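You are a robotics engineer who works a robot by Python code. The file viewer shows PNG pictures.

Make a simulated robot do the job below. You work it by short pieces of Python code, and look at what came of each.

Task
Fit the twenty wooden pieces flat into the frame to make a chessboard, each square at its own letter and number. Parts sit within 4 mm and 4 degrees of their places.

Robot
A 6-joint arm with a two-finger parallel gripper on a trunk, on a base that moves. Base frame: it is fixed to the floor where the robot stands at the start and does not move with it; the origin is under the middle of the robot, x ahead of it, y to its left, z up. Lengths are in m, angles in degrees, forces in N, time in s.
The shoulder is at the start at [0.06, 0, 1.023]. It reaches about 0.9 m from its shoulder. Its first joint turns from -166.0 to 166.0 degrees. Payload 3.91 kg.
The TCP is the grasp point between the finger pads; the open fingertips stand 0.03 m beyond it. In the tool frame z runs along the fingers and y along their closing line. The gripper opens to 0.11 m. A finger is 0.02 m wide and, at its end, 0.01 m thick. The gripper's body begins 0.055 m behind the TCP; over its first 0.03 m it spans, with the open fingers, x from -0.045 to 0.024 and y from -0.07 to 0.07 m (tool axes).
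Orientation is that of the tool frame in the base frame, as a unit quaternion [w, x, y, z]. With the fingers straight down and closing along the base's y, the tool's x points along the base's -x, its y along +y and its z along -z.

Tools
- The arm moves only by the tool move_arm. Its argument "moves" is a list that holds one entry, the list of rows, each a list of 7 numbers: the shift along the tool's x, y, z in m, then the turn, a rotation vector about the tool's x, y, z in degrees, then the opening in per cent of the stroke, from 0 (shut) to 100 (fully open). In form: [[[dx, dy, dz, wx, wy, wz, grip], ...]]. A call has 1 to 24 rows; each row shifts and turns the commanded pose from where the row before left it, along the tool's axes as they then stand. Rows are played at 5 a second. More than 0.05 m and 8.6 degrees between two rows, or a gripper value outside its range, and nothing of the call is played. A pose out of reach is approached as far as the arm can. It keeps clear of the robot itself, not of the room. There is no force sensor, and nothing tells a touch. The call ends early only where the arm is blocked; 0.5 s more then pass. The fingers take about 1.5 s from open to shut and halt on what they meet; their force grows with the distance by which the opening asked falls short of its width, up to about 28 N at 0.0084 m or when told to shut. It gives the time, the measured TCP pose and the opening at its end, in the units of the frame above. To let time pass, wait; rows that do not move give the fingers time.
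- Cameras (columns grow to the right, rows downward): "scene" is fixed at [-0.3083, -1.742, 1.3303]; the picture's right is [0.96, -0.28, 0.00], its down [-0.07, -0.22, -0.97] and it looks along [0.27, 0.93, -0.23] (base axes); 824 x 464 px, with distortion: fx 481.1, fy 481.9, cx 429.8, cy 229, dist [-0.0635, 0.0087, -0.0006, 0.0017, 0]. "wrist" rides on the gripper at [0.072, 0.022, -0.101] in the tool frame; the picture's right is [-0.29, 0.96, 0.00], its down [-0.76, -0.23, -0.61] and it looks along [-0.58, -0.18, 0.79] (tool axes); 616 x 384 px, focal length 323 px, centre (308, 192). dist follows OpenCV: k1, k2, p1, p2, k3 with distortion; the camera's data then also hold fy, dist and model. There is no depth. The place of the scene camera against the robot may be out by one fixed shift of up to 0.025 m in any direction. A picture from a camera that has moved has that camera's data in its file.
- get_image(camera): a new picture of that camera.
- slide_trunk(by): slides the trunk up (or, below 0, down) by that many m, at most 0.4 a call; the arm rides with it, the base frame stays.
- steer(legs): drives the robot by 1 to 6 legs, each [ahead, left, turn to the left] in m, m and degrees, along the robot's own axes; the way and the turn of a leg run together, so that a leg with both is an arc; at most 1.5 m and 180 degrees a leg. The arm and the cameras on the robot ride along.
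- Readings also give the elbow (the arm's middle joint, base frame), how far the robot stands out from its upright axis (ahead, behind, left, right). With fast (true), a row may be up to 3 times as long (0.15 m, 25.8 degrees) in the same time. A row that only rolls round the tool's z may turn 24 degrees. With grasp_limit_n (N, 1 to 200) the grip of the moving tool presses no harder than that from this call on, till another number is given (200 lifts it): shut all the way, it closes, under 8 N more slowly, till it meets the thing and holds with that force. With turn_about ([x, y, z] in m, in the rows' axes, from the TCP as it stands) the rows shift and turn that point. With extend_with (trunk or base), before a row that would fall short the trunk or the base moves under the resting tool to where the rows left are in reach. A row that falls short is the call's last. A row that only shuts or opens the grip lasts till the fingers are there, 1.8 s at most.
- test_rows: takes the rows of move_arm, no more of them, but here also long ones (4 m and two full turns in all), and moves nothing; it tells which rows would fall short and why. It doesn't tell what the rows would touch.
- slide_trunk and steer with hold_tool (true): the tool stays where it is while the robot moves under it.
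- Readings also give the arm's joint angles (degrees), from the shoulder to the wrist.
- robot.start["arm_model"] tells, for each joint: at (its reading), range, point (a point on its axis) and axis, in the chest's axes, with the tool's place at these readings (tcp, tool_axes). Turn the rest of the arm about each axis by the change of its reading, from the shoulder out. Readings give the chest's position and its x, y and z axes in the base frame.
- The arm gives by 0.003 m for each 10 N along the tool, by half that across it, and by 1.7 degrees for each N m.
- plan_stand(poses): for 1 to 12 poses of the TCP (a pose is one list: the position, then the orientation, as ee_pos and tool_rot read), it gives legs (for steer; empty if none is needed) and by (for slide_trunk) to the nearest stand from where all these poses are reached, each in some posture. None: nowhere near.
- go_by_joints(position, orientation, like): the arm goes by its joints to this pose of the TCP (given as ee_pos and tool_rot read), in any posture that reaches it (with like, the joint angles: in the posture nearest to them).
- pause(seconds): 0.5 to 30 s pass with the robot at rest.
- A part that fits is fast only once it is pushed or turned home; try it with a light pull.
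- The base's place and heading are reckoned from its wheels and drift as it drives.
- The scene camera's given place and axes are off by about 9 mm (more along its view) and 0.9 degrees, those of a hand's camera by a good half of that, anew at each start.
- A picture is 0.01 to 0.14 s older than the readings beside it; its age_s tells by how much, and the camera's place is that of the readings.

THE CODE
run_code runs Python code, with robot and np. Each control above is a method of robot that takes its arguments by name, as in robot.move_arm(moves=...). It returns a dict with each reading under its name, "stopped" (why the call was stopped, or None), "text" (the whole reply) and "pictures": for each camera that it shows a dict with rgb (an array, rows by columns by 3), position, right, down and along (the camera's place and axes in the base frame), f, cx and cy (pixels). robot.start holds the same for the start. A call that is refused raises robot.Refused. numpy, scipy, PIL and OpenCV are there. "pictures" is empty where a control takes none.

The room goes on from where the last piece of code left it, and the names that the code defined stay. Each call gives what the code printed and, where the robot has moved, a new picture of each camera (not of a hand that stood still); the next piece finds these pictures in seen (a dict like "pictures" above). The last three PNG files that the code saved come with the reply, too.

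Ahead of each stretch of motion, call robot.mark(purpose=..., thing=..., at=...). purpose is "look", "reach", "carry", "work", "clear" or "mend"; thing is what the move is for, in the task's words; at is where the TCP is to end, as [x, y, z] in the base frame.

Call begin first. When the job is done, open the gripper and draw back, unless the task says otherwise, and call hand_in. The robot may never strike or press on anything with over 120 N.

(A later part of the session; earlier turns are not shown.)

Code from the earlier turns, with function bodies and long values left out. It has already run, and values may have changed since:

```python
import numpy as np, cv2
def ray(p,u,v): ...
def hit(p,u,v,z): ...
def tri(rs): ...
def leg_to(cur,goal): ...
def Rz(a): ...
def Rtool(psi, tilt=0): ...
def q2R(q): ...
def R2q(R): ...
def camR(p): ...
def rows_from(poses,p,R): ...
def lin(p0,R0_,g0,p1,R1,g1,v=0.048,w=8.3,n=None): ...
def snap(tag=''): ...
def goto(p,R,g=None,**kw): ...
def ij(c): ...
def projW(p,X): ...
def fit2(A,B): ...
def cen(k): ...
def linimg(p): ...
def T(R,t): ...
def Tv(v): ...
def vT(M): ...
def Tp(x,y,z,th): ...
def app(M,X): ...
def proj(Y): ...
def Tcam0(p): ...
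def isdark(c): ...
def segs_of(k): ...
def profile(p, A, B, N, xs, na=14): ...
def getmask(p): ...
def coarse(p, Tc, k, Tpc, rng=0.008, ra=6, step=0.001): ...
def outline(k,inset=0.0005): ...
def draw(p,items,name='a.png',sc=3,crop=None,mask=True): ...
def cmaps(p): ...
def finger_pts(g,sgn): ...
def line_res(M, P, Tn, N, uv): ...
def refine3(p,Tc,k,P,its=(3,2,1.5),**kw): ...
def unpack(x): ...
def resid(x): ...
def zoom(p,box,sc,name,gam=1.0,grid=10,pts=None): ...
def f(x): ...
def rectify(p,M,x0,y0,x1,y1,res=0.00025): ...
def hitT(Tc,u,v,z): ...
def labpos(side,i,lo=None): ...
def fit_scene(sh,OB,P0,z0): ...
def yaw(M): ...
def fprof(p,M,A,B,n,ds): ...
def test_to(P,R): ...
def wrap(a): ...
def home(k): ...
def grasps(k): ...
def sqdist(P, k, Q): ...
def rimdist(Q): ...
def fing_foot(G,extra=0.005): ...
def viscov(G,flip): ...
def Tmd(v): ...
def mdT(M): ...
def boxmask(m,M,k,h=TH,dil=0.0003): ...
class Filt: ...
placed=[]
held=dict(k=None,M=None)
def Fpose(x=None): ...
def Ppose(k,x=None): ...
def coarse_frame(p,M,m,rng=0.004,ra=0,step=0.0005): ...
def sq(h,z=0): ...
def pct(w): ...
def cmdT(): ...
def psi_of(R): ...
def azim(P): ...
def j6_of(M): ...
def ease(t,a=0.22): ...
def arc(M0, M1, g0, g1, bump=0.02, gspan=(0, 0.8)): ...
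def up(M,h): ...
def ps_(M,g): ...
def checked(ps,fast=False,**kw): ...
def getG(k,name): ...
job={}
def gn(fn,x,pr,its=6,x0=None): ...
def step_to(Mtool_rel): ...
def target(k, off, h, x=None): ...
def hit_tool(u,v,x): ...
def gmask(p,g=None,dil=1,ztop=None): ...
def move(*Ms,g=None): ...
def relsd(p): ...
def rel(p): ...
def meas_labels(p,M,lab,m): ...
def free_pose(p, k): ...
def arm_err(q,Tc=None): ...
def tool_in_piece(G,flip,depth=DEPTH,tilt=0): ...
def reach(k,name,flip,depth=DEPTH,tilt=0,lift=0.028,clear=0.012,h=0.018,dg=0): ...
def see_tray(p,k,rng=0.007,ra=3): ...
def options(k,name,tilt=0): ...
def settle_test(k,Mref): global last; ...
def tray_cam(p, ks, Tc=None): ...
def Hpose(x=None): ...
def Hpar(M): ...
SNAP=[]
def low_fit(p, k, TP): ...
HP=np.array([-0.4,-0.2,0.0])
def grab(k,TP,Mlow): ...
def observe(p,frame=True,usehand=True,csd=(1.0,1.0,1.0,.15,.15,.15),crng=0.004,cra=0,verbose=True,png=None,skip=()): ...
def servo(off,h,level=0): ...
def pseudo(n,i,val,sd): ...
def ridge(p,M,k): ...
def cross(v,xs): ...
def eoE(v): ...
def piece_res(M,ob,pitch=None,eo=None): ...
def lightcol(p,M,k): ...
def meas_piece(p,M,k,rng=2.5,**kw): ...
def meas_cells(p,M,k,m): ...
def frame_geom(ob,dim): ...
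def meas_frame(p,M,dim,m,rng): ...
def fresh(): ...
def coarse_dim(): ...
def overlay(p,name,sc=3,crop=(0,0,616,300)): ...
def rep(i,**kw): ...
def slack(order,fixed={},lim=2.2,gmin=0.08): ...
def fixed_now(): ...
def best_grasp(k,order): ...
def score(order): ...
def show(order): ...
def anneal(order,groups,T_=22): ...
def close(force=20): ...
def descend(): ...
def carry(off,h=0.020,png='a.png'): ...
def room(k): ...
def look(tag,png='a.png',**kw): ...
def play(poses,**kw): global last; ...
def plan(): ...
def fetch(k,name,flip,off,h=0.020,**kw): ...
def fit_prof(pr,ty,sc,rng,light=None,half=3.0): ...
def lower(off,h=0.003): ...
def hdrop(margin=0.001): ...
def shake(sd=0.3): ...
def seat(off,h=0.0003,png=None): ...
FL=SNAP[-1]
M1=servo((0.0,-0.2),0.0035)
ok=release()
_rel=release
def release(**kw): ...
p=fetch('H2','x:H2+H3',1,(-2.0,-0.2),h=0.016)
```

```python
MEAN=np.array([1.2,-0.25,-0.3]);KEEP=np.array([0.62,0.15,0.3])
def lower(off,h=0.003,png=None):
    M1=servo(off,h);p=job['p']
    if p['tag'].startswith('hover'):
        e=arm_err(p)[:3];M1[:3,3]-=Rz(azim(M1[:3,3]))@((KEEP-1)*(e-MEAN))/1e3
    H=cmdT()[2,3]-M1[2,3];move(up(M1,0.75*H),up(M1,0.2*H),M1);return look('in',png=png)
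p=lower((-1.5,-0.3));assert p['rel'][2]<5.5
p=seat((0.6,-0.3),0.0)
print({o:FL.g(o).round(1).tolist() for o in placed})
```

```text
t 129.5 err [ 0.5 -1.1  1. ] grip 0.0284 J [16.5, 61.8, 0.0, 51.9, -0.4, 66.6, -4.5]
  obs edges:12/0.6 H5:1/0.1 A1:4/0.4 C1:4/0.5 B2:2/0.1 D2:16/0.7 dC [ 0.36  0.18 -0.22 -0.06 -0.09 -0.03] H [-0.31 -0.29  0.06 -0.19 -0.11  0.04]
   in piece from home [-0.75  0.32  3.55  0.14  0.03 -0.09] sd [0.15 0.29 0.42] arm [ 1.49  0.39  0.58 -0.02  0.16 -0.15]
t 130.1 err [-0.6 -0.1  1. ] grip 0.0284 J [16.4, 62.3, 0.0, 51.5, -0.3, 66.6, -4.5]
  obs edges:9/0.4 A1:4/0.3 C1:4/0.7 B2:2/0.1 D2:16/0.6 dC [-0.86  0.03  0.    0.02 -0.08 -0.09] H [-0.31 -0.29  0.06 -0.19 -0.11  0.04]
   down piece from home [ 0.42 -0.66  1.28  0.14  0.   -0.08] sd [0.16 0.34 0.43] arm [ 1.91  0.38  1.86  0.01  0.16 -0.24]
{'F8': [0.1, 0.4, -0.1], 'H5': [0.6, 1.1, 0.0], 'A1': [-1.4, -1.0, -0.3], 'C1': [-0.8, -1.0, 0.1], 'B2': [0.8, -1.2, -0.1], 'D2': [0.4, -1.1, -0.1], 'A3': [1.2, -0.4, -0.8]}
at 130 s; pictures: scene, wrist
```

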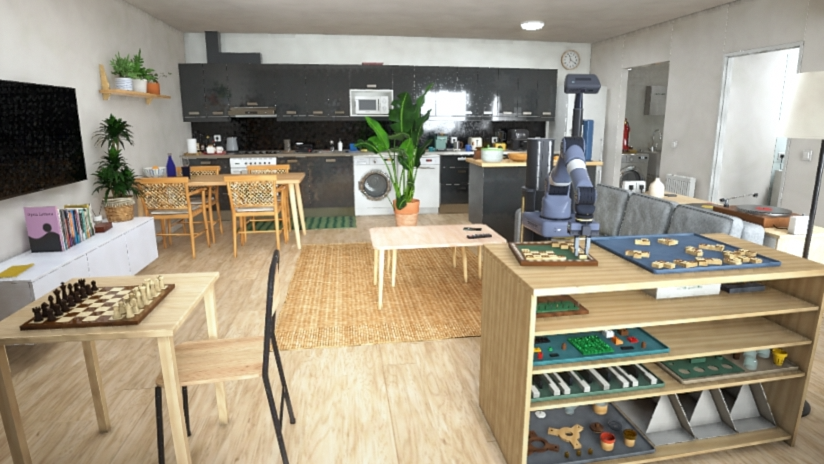

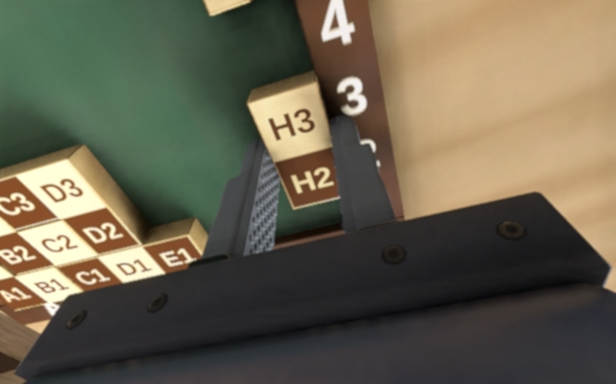

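```python
ok=release();assert ok
p=fetch('E6','y:E6+E7',1,(-1.8,-0.8))
```

```text
t 130.7 err [-0.6 -0.1  1. ] grip 0.0362 J [16.5, 62.2, 0.0, 51.5, -0.1, 66.5, -4.7]
  obs edges:9/0.3 A1:4/0.4 C1:4/0.2 B2:2/0.0 D2:16/0.6 H2:14/0.4 dC [-0.32 -0.15 -0.89  0.01  0.01 -0.08] 
  laid H2 [-0.02 -0.58 -0.03] free fit [-0.07 -0.7  -0.24 -0.16  0.09  0.  ] sd z,tilt [0.62 0.57 0.85] 14 0.16 zp [8.01] arm [ 1.97  0.36  1.68  0.21  0.1  -0.18]
  all {'F8': [0.1, 0.4, -0.1], 'H5': [0.6, 1.1, 0.0], 'A1': [-1.3, -0.9, -0.3], 'C1': [-0.7, -0.9, 0.1], 'B2': [0.9, -1.2, -0.1], 'D2': [0.4, -1.0, -0.1], 'A3': [1.2, -0.4, -0.8], 'H2': [-0.0, -0.6, -0.0]} [120.29 146.06   6.63   0.83]
t 134.9 err [-1.  -1.8 -0.5] grip 0.0707 J [-28.7, 44.3, 0.0, 83.5, 0.2, 52.5, -32.5]
  tray E6 score 0.91 vis 1.00 n 26 rms 0.37 world shift [ 4.1  1.1 -1.3] 0.1
t 135.9 err [ 0.3 -1.6  0.8] grip 0.0707 J [-28.9, 47.1, 0.0, 83.9, 0.2, 49.3, -32.3]
  low n 26 rms 0.45 tool-frame error [ 0.57  0.83 -0.2   0.35 -0.28  0.09]
t 136.8 err [-1.2 -1.4 -0.2] grip 0.0586 J [-28.9, 46.8, 0.0, 84.4, -0.1, 48.7, -32.2]
  obs held:22/1.0  H [ 0.66  0.03 -0.27 -0.18 -0.07 -0.02]
t 141.5 err [-1.  -0.3  1.7] grip 0.0586 J [28.2, 46.9, 0.0, 78.1, -0.1, 55.5, 73.7]
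  obs held:13/1.2 edges:8/0.8 labels:2/0.4 F8:8/0.4 B2:4/0.5 D2:16/0.6 dC [ 0.62 -1.69 -1.46 -0.01 -0.04  0.01] H [ 0.75  0.06 -0.27 -0.22 -0.05 -0.03]
   hover piece from home [ 0.07 -2.02 20.53  0.19 -0.08 -0.1 ] sd [0.26 0.18 0.3 ] arm [ 0.55  1.34  0.45  0.03  0.22 -0.09]
  room [[-99.0, 0.63], [-99.0, 1.54]]
at 142 s; pictures: scene, wrist, a.png
```

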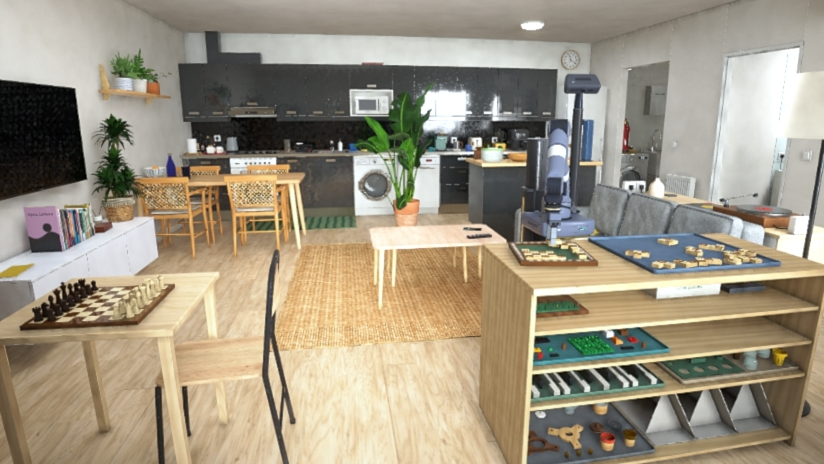

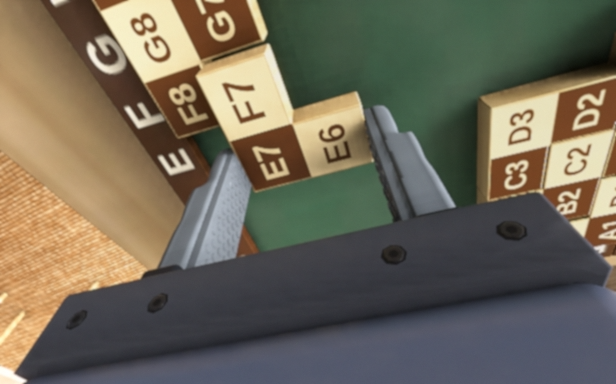

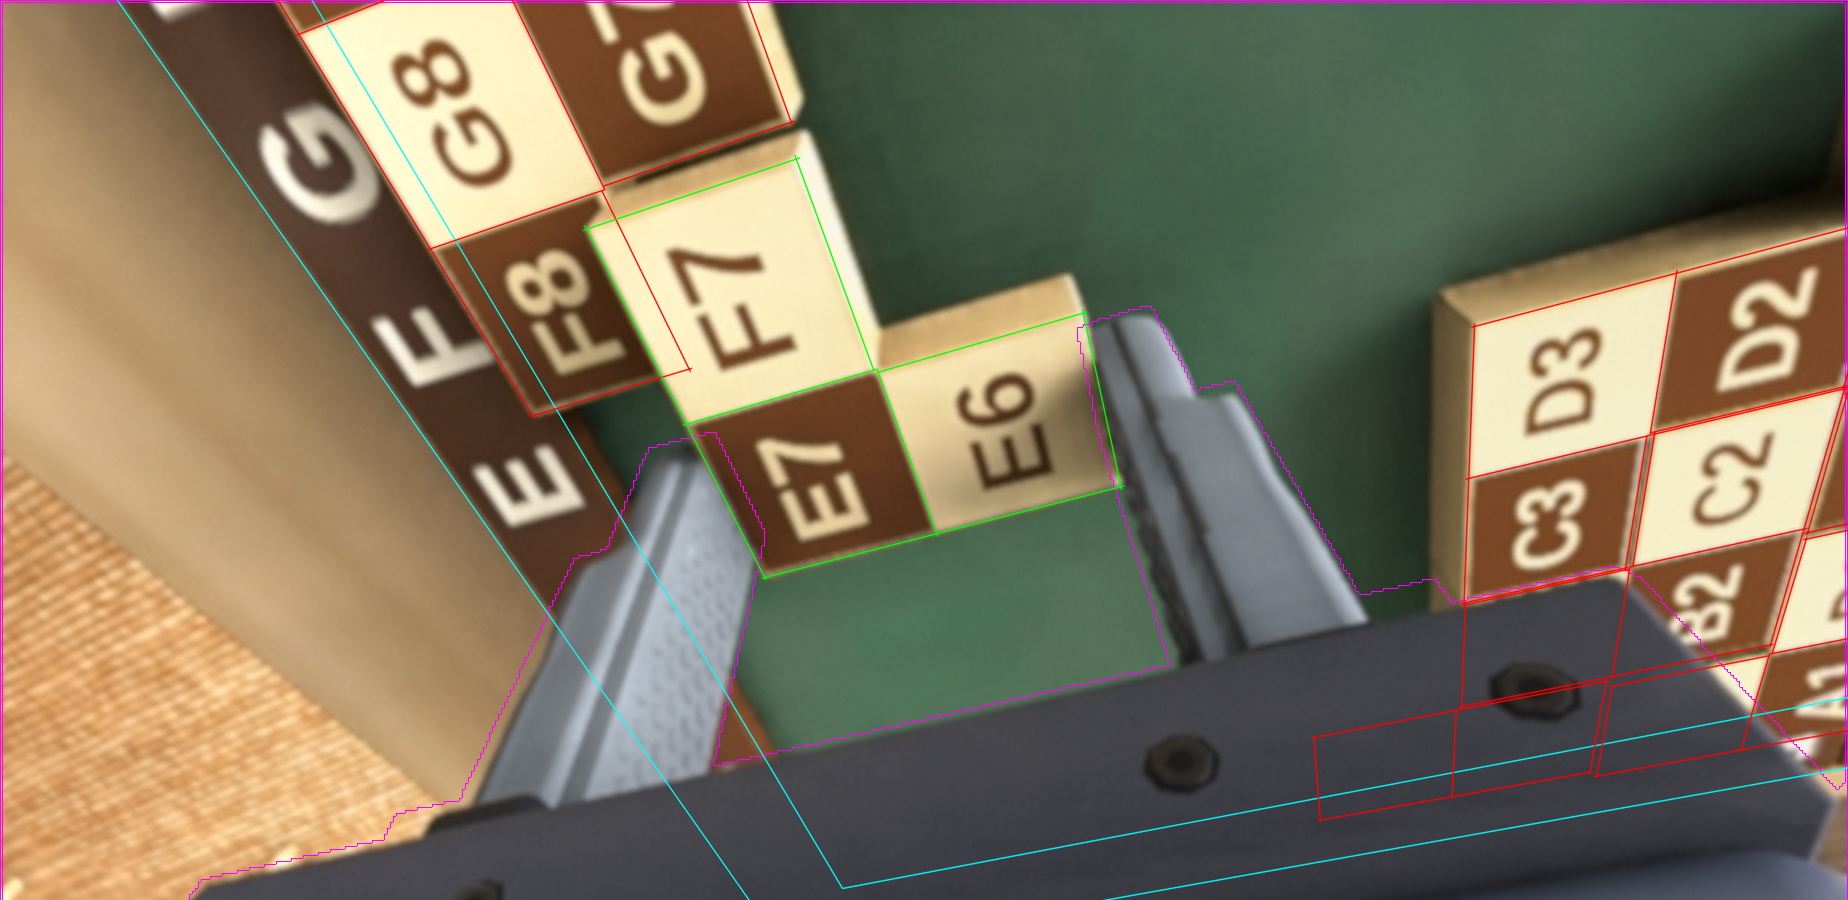

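```python
def grab(k,TP,Mlow):
    held.update(k=k,TP=TP);h=Hpar(Mlow);h[1]=HP[0];h[3]=0.5*(h[3]+HP[1]);h[5]=HP[2];FL.add('H',h,[.4,.08,.35,.15,.2,.08])
HP=np.array([-0.35,-0.16,0.02])
pseudo('H',1,-0.35,0.06);q=job['p'];q['H']=Hpose();print(FL.g('H').round(2),rel(q).round(2))
p=lower((-1.5,-0.6));assert p['rel'][2]<5.5
p=seat((0.5,1.0),0.0,png='a.png');print(room('E6')[0].round(2).tolist())
```

```text
[ 0.59 -0.22  0.06 -0.64 -0.1  -0.09] [-0.12 -1.99 20.15 -0.22 -0.03 -0.04]
t 142.4 err [0.7 0.5 1.3] grip 0.0586 J [28.3, 48.6, 0.0, 78.6, 0.0, 53.3, 73.6]
  obs edges:7/0.4 F8:11/0.5 B2:1/0.2 D2:10/0.6 dC [-0.78 -0.99 -1.07 -0.01 -0.17  0.02] H [ 0.59 -0.22  0.06 -0.64 -0.1  -0.09]
   in piece from home [-0.43 -1.14  3.46 -0.16 -0.04 -0.08] sd [0.25 0.15 0.27] arm [ 1.23  0.83  0.3   0.02  0.27 -0.15]
t 143.1 err [-0.6 -1.4 -0.2] grip 0.0586 J [28.2, 48.7, 0.0, 79.1, 0.0, 52.6, 73.6]
  obs edges:7/0.5 F8:12/0.6 B2:1/0.0 D2:10/0.6 dC [ 0.51  0.55 -1.36 -0.05 -0.13  0.05] H [ 0.59 -0.22  0.06 -0.64 -0.1  -0.09]
   down piece from home [ 0.39 -0.01  0.2  -0.18 -0.09 -0.06] sd [0.3  0.17 0.28] arm [ 2.1   0.85  0.23  0.09  0.25 -0.2 ]
[[-99.0, 0.91], [-99.0, 1.4]]
at 143 s; pictures: scene, wrist, a.png
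```

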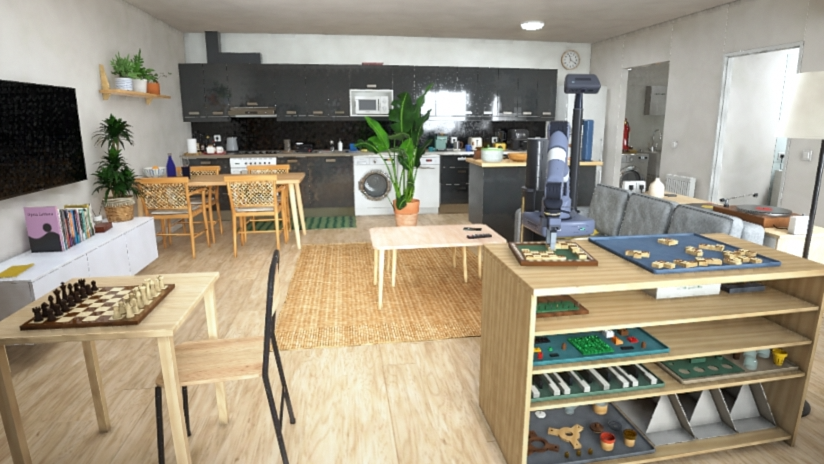

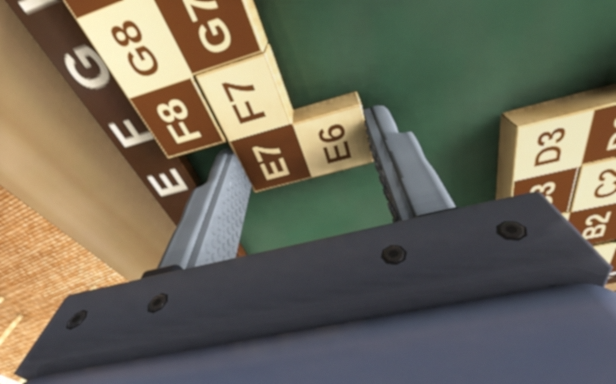

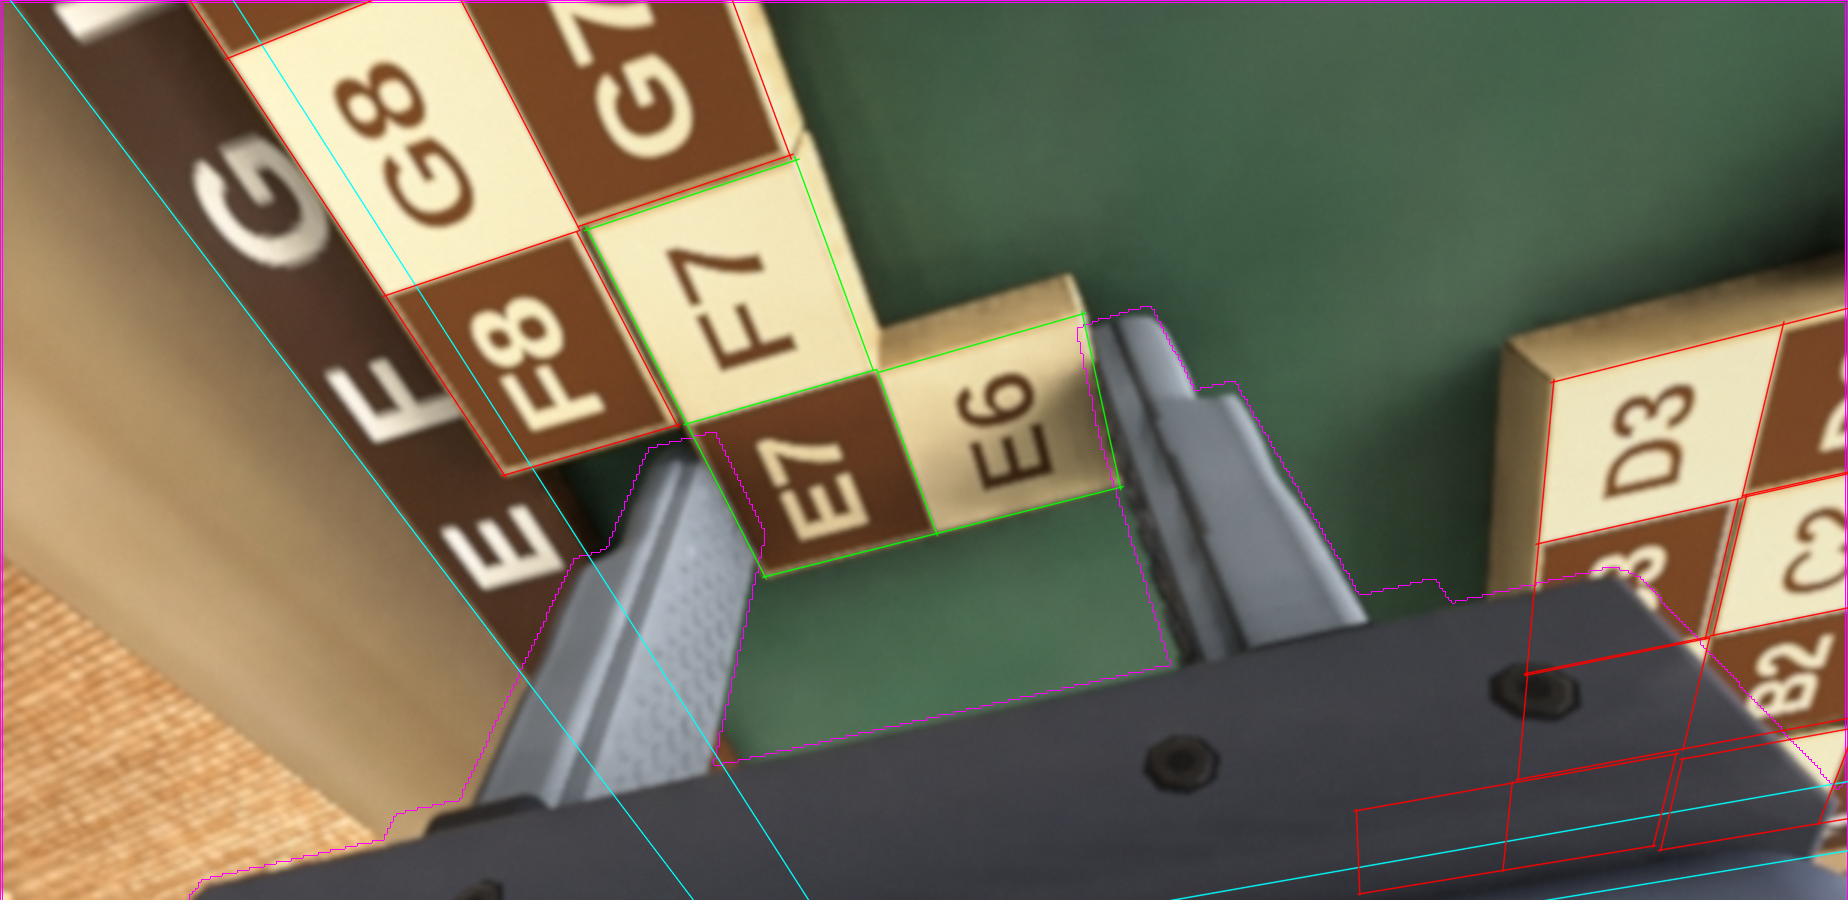

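```python
ok=release();assert ok
print(room('B4')[0].round(2).tolist())
p=fetch('B4','x:C5',0,(3.0,1.0))
```

```text
t 143.7 err [ 1.  -0.1 -0.5] grip 0.0664 J [28.2, 48.8, 0.0, 79.3, 0.0, 52.4, 73.6]
  obs edges:7/0.4 F8:15/0.5 B2:1/0.0 D2:10/0.5 E6:10/0.4 dC [ 0.41 -1.01 -0.08  0.01 -0.05  0.06] 
  laid E6 [ 0.57 -0.01  0.  ] free fit [ 0.31  0.11 -0.56 -0.13  0.6   0.13] sd z,tilt [0.51 1.01 0.78] 14 0.23 zp [7.98] arm [ 1.64  0.73 -0.38  0.12  0.22 -0.27]
  all {'F8': [0.2, 0.5, -0.0], 'H5': [0.6, 1.0, 0.0], 'A1': [-1.3, -1.0, -0.3], 'C1': [-0.7, -1.0, 0.1], 'B2': [0.8, -1.2, -0.1], 'D2': [0.2, -1.3, -0.3], 'A3': [1.2, -0.4, -0.8], 'H2': [-0.0, -0.7, -0.0], 'E6': [0.6, -0.0, 0.0]} [120.3  146.07   6.63   0.82]
[[0.72, 99.0], [-1.94, 99.0]]
t 147.5 err [ 0.8  1.2 -0.7] grip 0.0404 J [-5.5, 62.1, 0.0, 48.5, 0.3, 69.4, 38.7]
  tray B4 score 0.88 vis 1.00 n 32 rms 0.33 world shift [ 3.8 -0.4 -0.1] 0.2
t 148.7 err [-0.8  0.5 -0.9] grip 0.0404 J [-5.3, 64.3, 0.0, 48.5, 0.3, 67.4, 38.0]
  low n 31 rms 0.39 tool-frame error [ 2.04  0.28  0.45  0.1  -0.25  0.13]
t 150.0 err [-1.   0.4 -0.7] grip 0.0285 J [-5.3, 64.4, 0.0, 48.3, 0.2, 67.6, 38.0]
  obs held:27/1.3  H [ 1.94 -0.22  0.65 -0.27 -0.24  0.17]
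t 154.9 err [0.9 0.1 1. ] grip 0.0285 J [32.6, 54.0, 0.0, 64.2, 0.1, 61.9, 158.9]
  obs held:23/0.8 edges:17/0.4 labels:6/0.5 F8:2/0.2 H5:14/1.0 D2:2/0.4 A3:2/0.2 E6:1/0.4 dC [ 1.5  -1.1  -0.62 -0.15 -0.16 -0.05] H [ 2.04 -0.21  0.64 -0.18 -0.1   0.22]
   hover piece from home [ 1.53 -1.64 19.27  0.26 -0.13 -0.  ] sd [0.15 0.18 0.23] arm [ 2.71 -0.13 -0.54  0.    0.34  0.05]
  room [[0.82, 99.0], [-1.92, 99.0]]
at 155 s; pictures: scene, wrist, a.png
```

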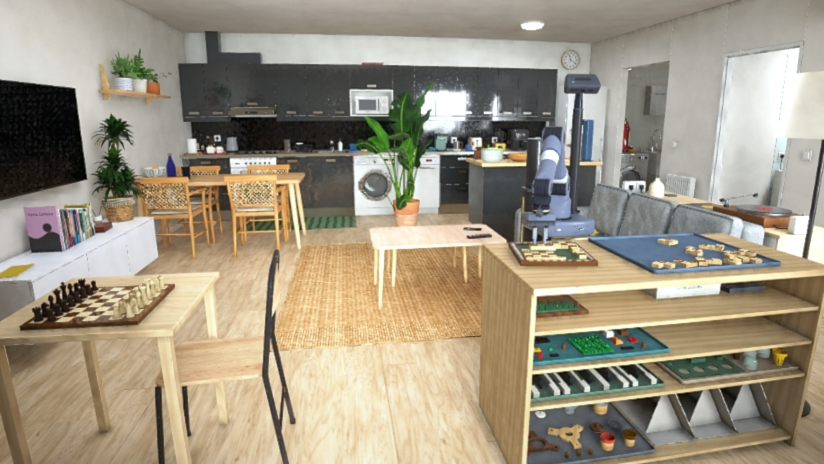

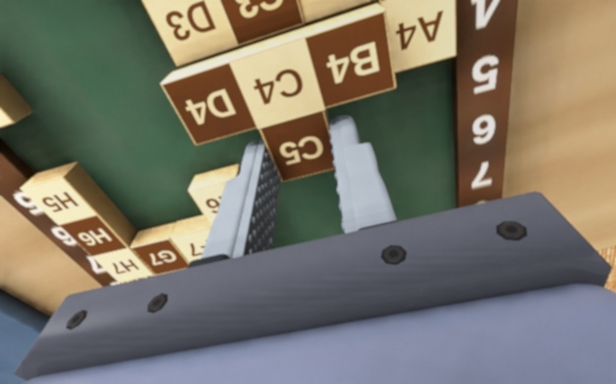

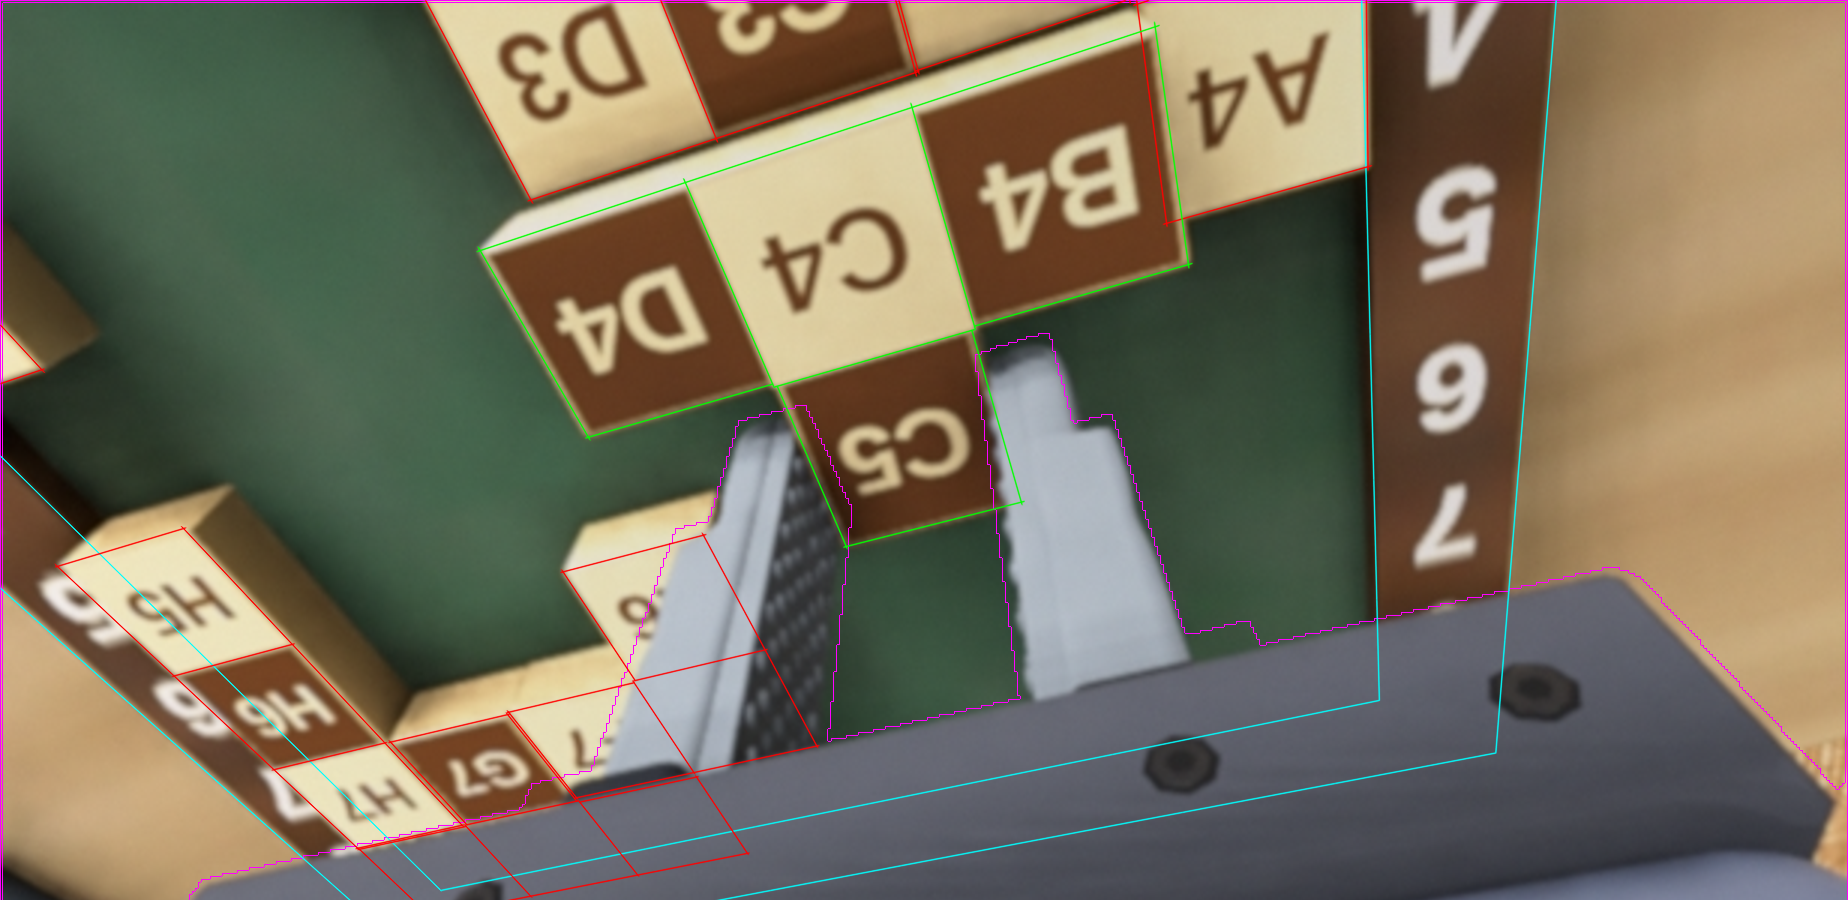

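```python
p=lower((2.6,0.0));assert p['rel'][2]<5.5
p=seat((-0.5,-2.2),0.0,png='a.png');print(room('B4')[0].round(2).tolist())
```

```text
t 155.7 err [ 0.2 -0.1  1.4] grip 0.0285 J [32.6, 55.3, 0.0, 64.9, 0.1, 59.9, 158.9]
  obs edges:14/0.5 labels:4/0.3 F8:2/0.4 H5:14/0.8 D2:2/0.2 A3:3/0.1 E6:2/2.3 dC [ 0.41 -1.17 -0.71 -0.06 -0.06 -0.08] H [ 2.04 -0.21  0.64 -0.18 -0.1   0.22]
   in piece from home [ 2.36 -0.47  3.15  0.16 -0.13  0.01] sd [0.13 0.16 0.2 ] arm [ 2.28 -0.27 -0.22  0.03  0.24  0.06]
t 156.4 err [-0.4 -0.7 -0.4] grip 0.0285 J [32.9, 56.0, 0.0, 64.2, 0.1, 59.9, 158.5]
  obs edges:14/0.6 labels:4/0.4 F8:2/0.3 H5:12/0.8 D2:2/0.2 A3:3/7.1 E6:3/0.9 dC [-0.86 -0.6  -0.64 -0.07 -0.08 -0.02] H [ 2.04 -0.21  0.64 -0.18 -0.1   0.22]
   down piece from home [-1.2  -1.89 -0.22  0.11 -0.11  0.1 ] sd [0.15 0.18 0.22] arm [ 2.08 -1.27 -0.48  0.03  0.18  0.16]
[[0.65, 99.0], [-1.96, 99.0]]
at 156 s; pictures: scene, wrist, a.png
```

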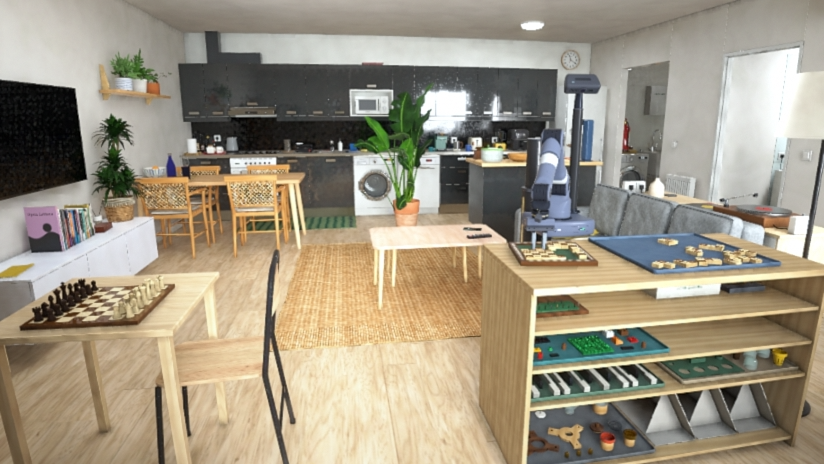

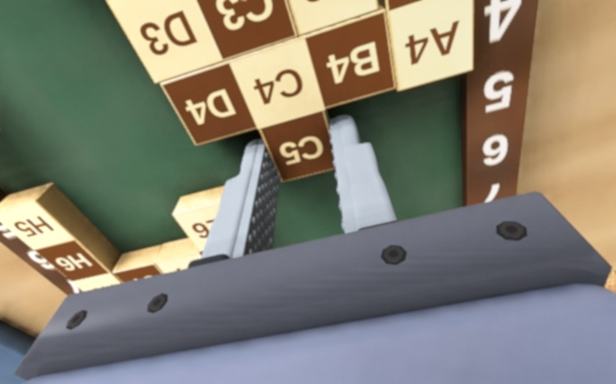

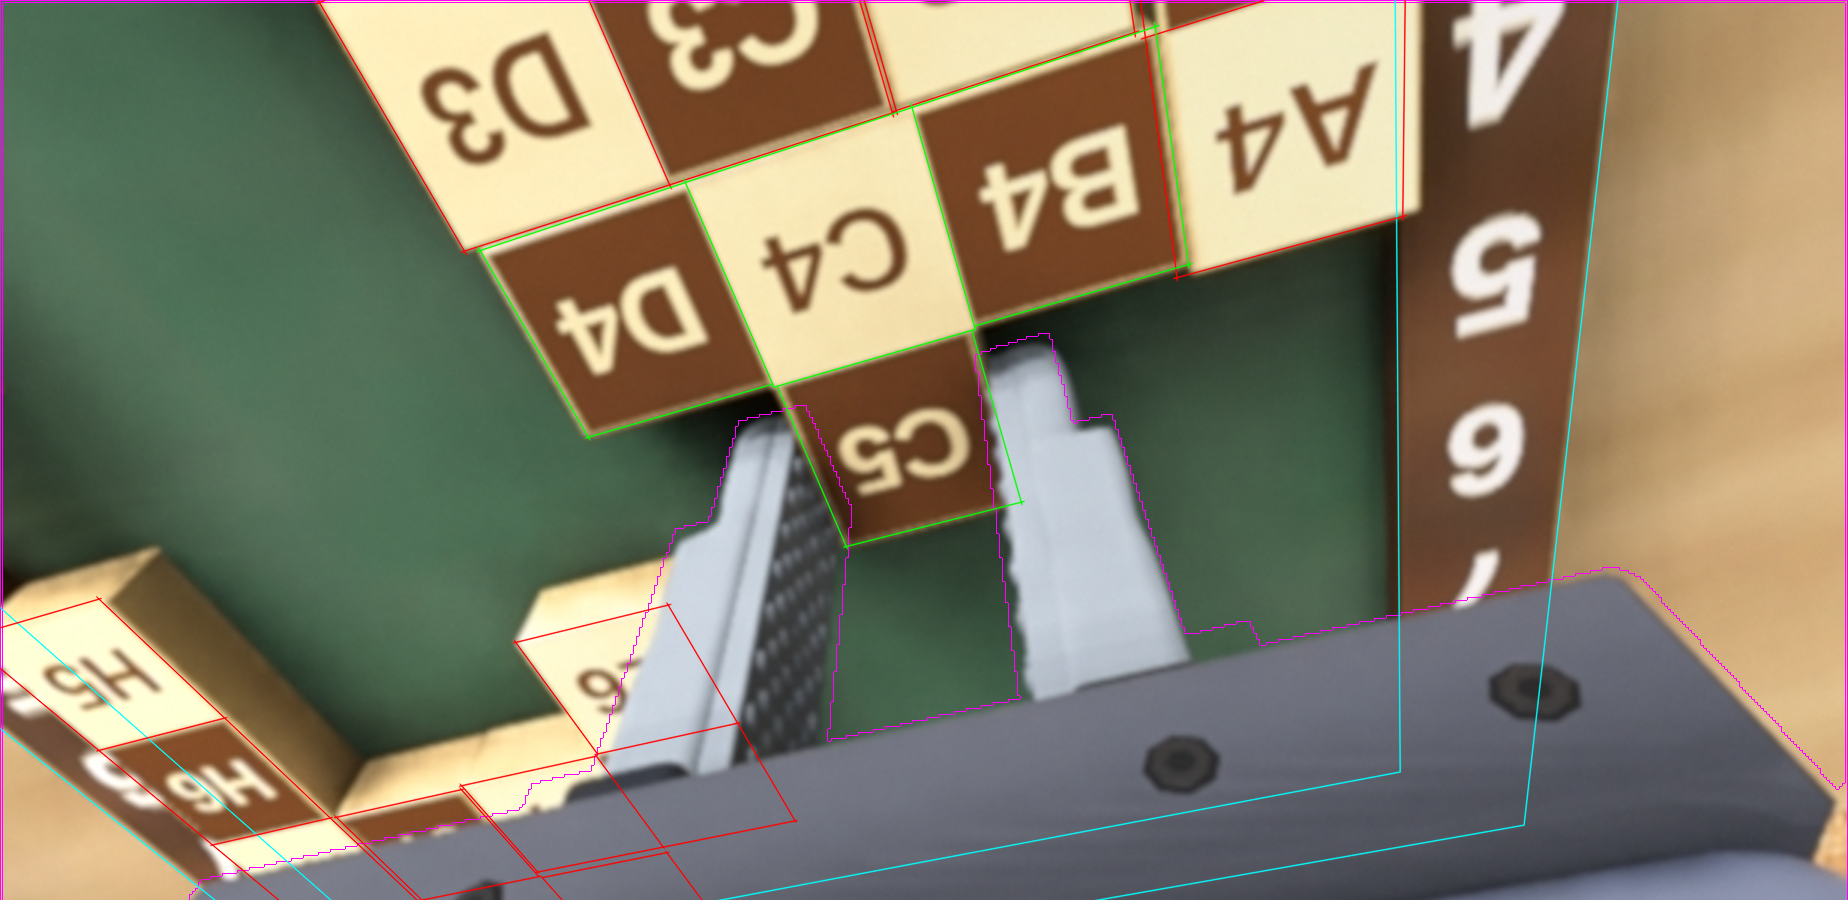

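```python
FL=SNAP[-1];FL.add('A3',[-0.5,-0.5,0],[.6,.5,.7]);q=observe(job['p'],usehand=False);q['rel']=rel(q);print(q['rel'].round(2))
ok=release();assert ok
print(room('A5')[0].round(2).tolist())
p=fetch('A5','x:A6+B6',1,(-3.0,2.0))
```

```text
obs edges:14/0.6 labels:4/0.4 F8:2/0.3 H5:12/0.8 D2:2/0.2 A3:5/0.5 E6:3/0.9 dC [-0.79 -0.59 -0.62 -0.07 -0.1  -0.02] H [ 2.04 -0.21  0.64 -0.18 -0.1   0.22]
[-1.23 -1.87 -0.23  0.1  -0.12  0.09]
t 157.0 err [-1.  -0.8  0.1] grip 0.0364 J [32.8, 56.2, 0.0, 63.9, 0.1, 60.0, 158.6]
  obs edges:14/0.6 labels:2/0.4 F8:2/0.2 H5:12/0.9 D2:3/0.5 A3:5/0.5 E6:1/0.5 B4:20/0.9 dC [-0.81 -0.39 -0.9   0.07 -0.02 -0.03] 
  laid B4 [-1.18 -1.98  0.13] free fit [-1.09 -1.75 -0.59 -0.32 -0.7  -0.02] sd z,tilt [0.25 0.46 0.4 ] 22 0.24 zp [8.03] arm [ 2.93 -1.2  -1.19 -0.05  0.21  0.16]
  all {'F8': [0.3, 0.6, 0.0], 'H5': [0.8, 1.0, 0.5], 'A1': [-1.1, -0.9, -0.3], 'C1': [-0.5, -1.0, 0.1], 'B2': [1.2, -1.2, -0.1], 'D2': [0.7, -1.3, -0.2], 'A3': [-0.5, -0.6, 0.0], 'H2': [0.0, -0.7, -0.0], 'E6': [0.7, -0.3, -0.1], 'B4': [-1.2, -2.0, 0.1]} [120.2  146.11   6.56   0.96]
[[-0.7, -0.42], [-1.42, 99.0]]
t 162.4 err [-0.  -1.6 -0.1] grip 0.0709 J [-37.5, 51.2, 0.0, 70.1, 0.1, 58.6, 23.4]
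  tray A5 score 0.94 vis 1.00 n 32 rms 0.18 world shift [3.9 1.4 0.6] 0.1
t 163.3 err [-1.1 -2.6  1. ] grip 0.0709 J [-37.7, 53.2, 0.0, 71.3, 0.1, 55.4, 23.6]
  low n 31 rms 0.19 tool-frame error [-0.83  0.36  0.13  0.03  0.05 -0.05]
t 164.8 err [-0.9 -2.6  1.4] grip 0.0585 J [-37.8, 53.3, 0.0, 71.0, 0.1, 55.8, 23.7]
  obs held:25/0.6  H [-1.31 -0.23  0.09 -0.17  0.1  -0.1 ]
t 170.2 err [-1.6  0.6 -1.3] grip 0.0585 J [38.6, 52.8, 0.0, 66.8, -0.5, 60.1, -26.6]
  obs held:25/0.6 edges:9/0.5 labels:4/0.3 E6:11/0.2 B4:4/0.3 dC [-1.25 -0.56 -0.45  0.01  0.04  0.  ] H [-1.28 -0.18 -0.05 -0.12  0.12 -0.16]
   hover piece from home [-5.11  2.83 19.12  0.06  0.19  0.18] sd [0.15 0.23 0.28] arm [ 0.43 -1.77 -0.98 -0.15 -0.05  0.12]
  room [[-0.7, -0.47], [-1.37, 99.0]]
at 170 s; pictures: scene, wrist, a.png
```

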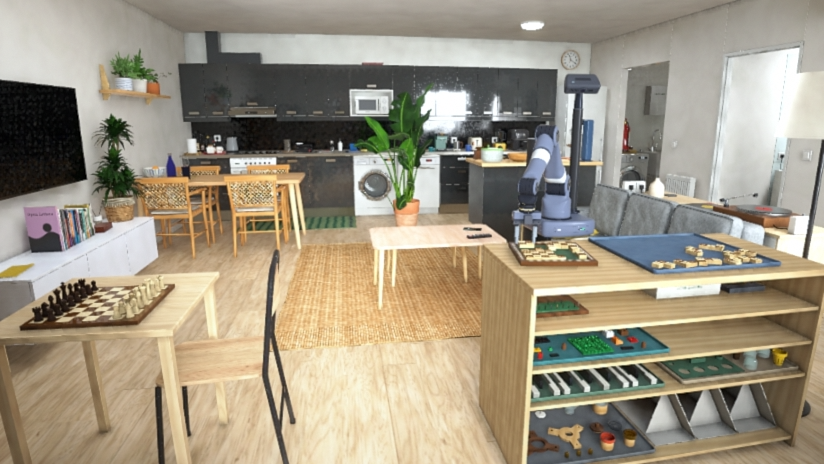

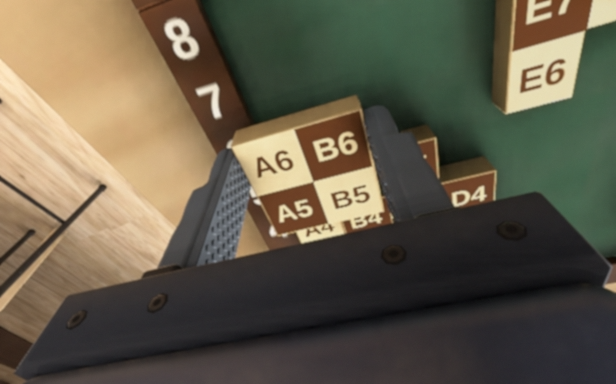

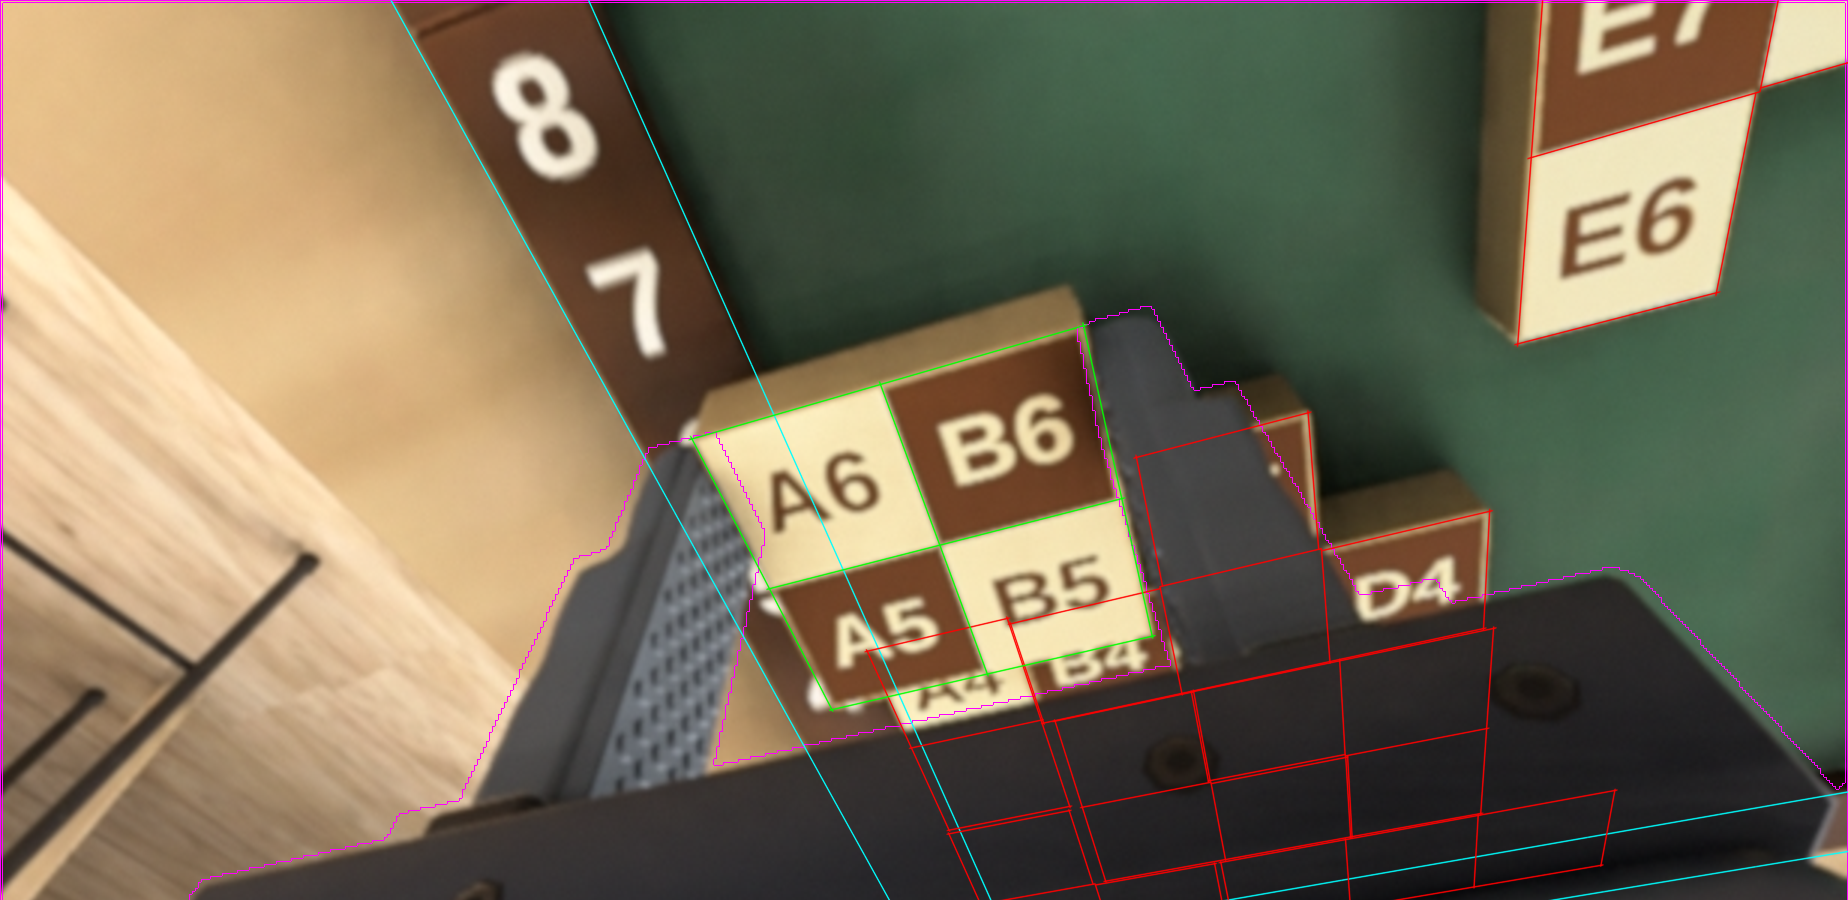

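```python
import inspect
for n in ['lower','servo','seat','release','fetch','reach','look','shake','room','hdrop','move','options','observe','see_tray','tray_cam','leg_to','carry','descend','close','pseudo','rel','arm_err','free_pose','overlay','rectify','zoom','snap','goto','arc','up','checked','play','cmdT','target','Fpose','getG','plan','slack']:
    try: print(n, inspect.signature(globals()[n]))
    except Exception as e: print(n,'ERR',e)
print(held.keys() if isinstance(held,dict) else held)
print(job.keys())
print(room('A5'))
print(rel())
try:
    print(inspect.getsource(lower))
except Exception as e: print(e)
```

```text
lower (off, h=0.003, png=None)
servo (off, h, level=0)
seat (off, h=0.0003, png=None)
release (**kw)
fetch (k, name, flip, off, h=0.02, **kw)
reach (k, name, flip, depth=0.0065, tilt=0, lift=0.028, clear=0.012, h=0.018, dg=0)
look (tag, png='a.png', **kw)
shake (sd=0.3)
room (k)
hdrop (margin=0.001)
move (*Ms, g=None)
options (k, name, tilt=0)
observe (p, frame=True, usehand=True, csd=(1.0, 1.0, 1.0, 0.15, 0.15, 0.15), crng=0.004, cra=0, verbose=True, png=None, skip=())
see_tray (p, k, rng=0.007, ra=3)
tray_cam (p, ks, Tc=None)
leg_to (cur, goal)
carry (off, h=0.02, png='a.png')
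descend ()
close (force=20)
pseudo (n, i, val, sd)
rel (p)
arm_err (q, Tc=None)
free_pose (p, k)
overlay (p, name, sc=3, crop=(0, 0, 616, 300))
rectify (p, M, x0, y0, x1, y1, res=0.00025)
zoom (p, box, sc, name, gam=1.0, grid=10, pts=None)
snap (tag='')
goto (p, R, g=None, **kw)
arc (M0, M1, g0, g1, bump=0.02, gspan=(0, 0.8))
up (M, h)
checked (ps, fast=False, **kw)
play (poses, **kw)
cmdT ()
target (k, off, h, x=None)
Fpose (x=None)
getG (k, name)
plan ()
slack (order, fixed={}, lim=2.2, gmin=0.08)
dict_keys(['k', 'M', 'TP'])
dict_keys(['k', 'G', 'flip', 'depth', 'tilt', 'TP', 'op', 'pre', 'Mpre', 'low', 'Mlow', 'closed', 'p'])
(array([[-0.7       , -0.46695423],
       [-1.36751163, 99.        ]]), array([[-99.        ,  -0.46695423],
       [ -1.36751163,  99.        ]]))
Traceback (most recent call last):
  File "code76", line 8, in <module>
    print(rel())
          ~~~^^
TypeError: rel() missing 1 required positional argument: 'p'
at 170 s; pictures: none, as the robot has not moved
```

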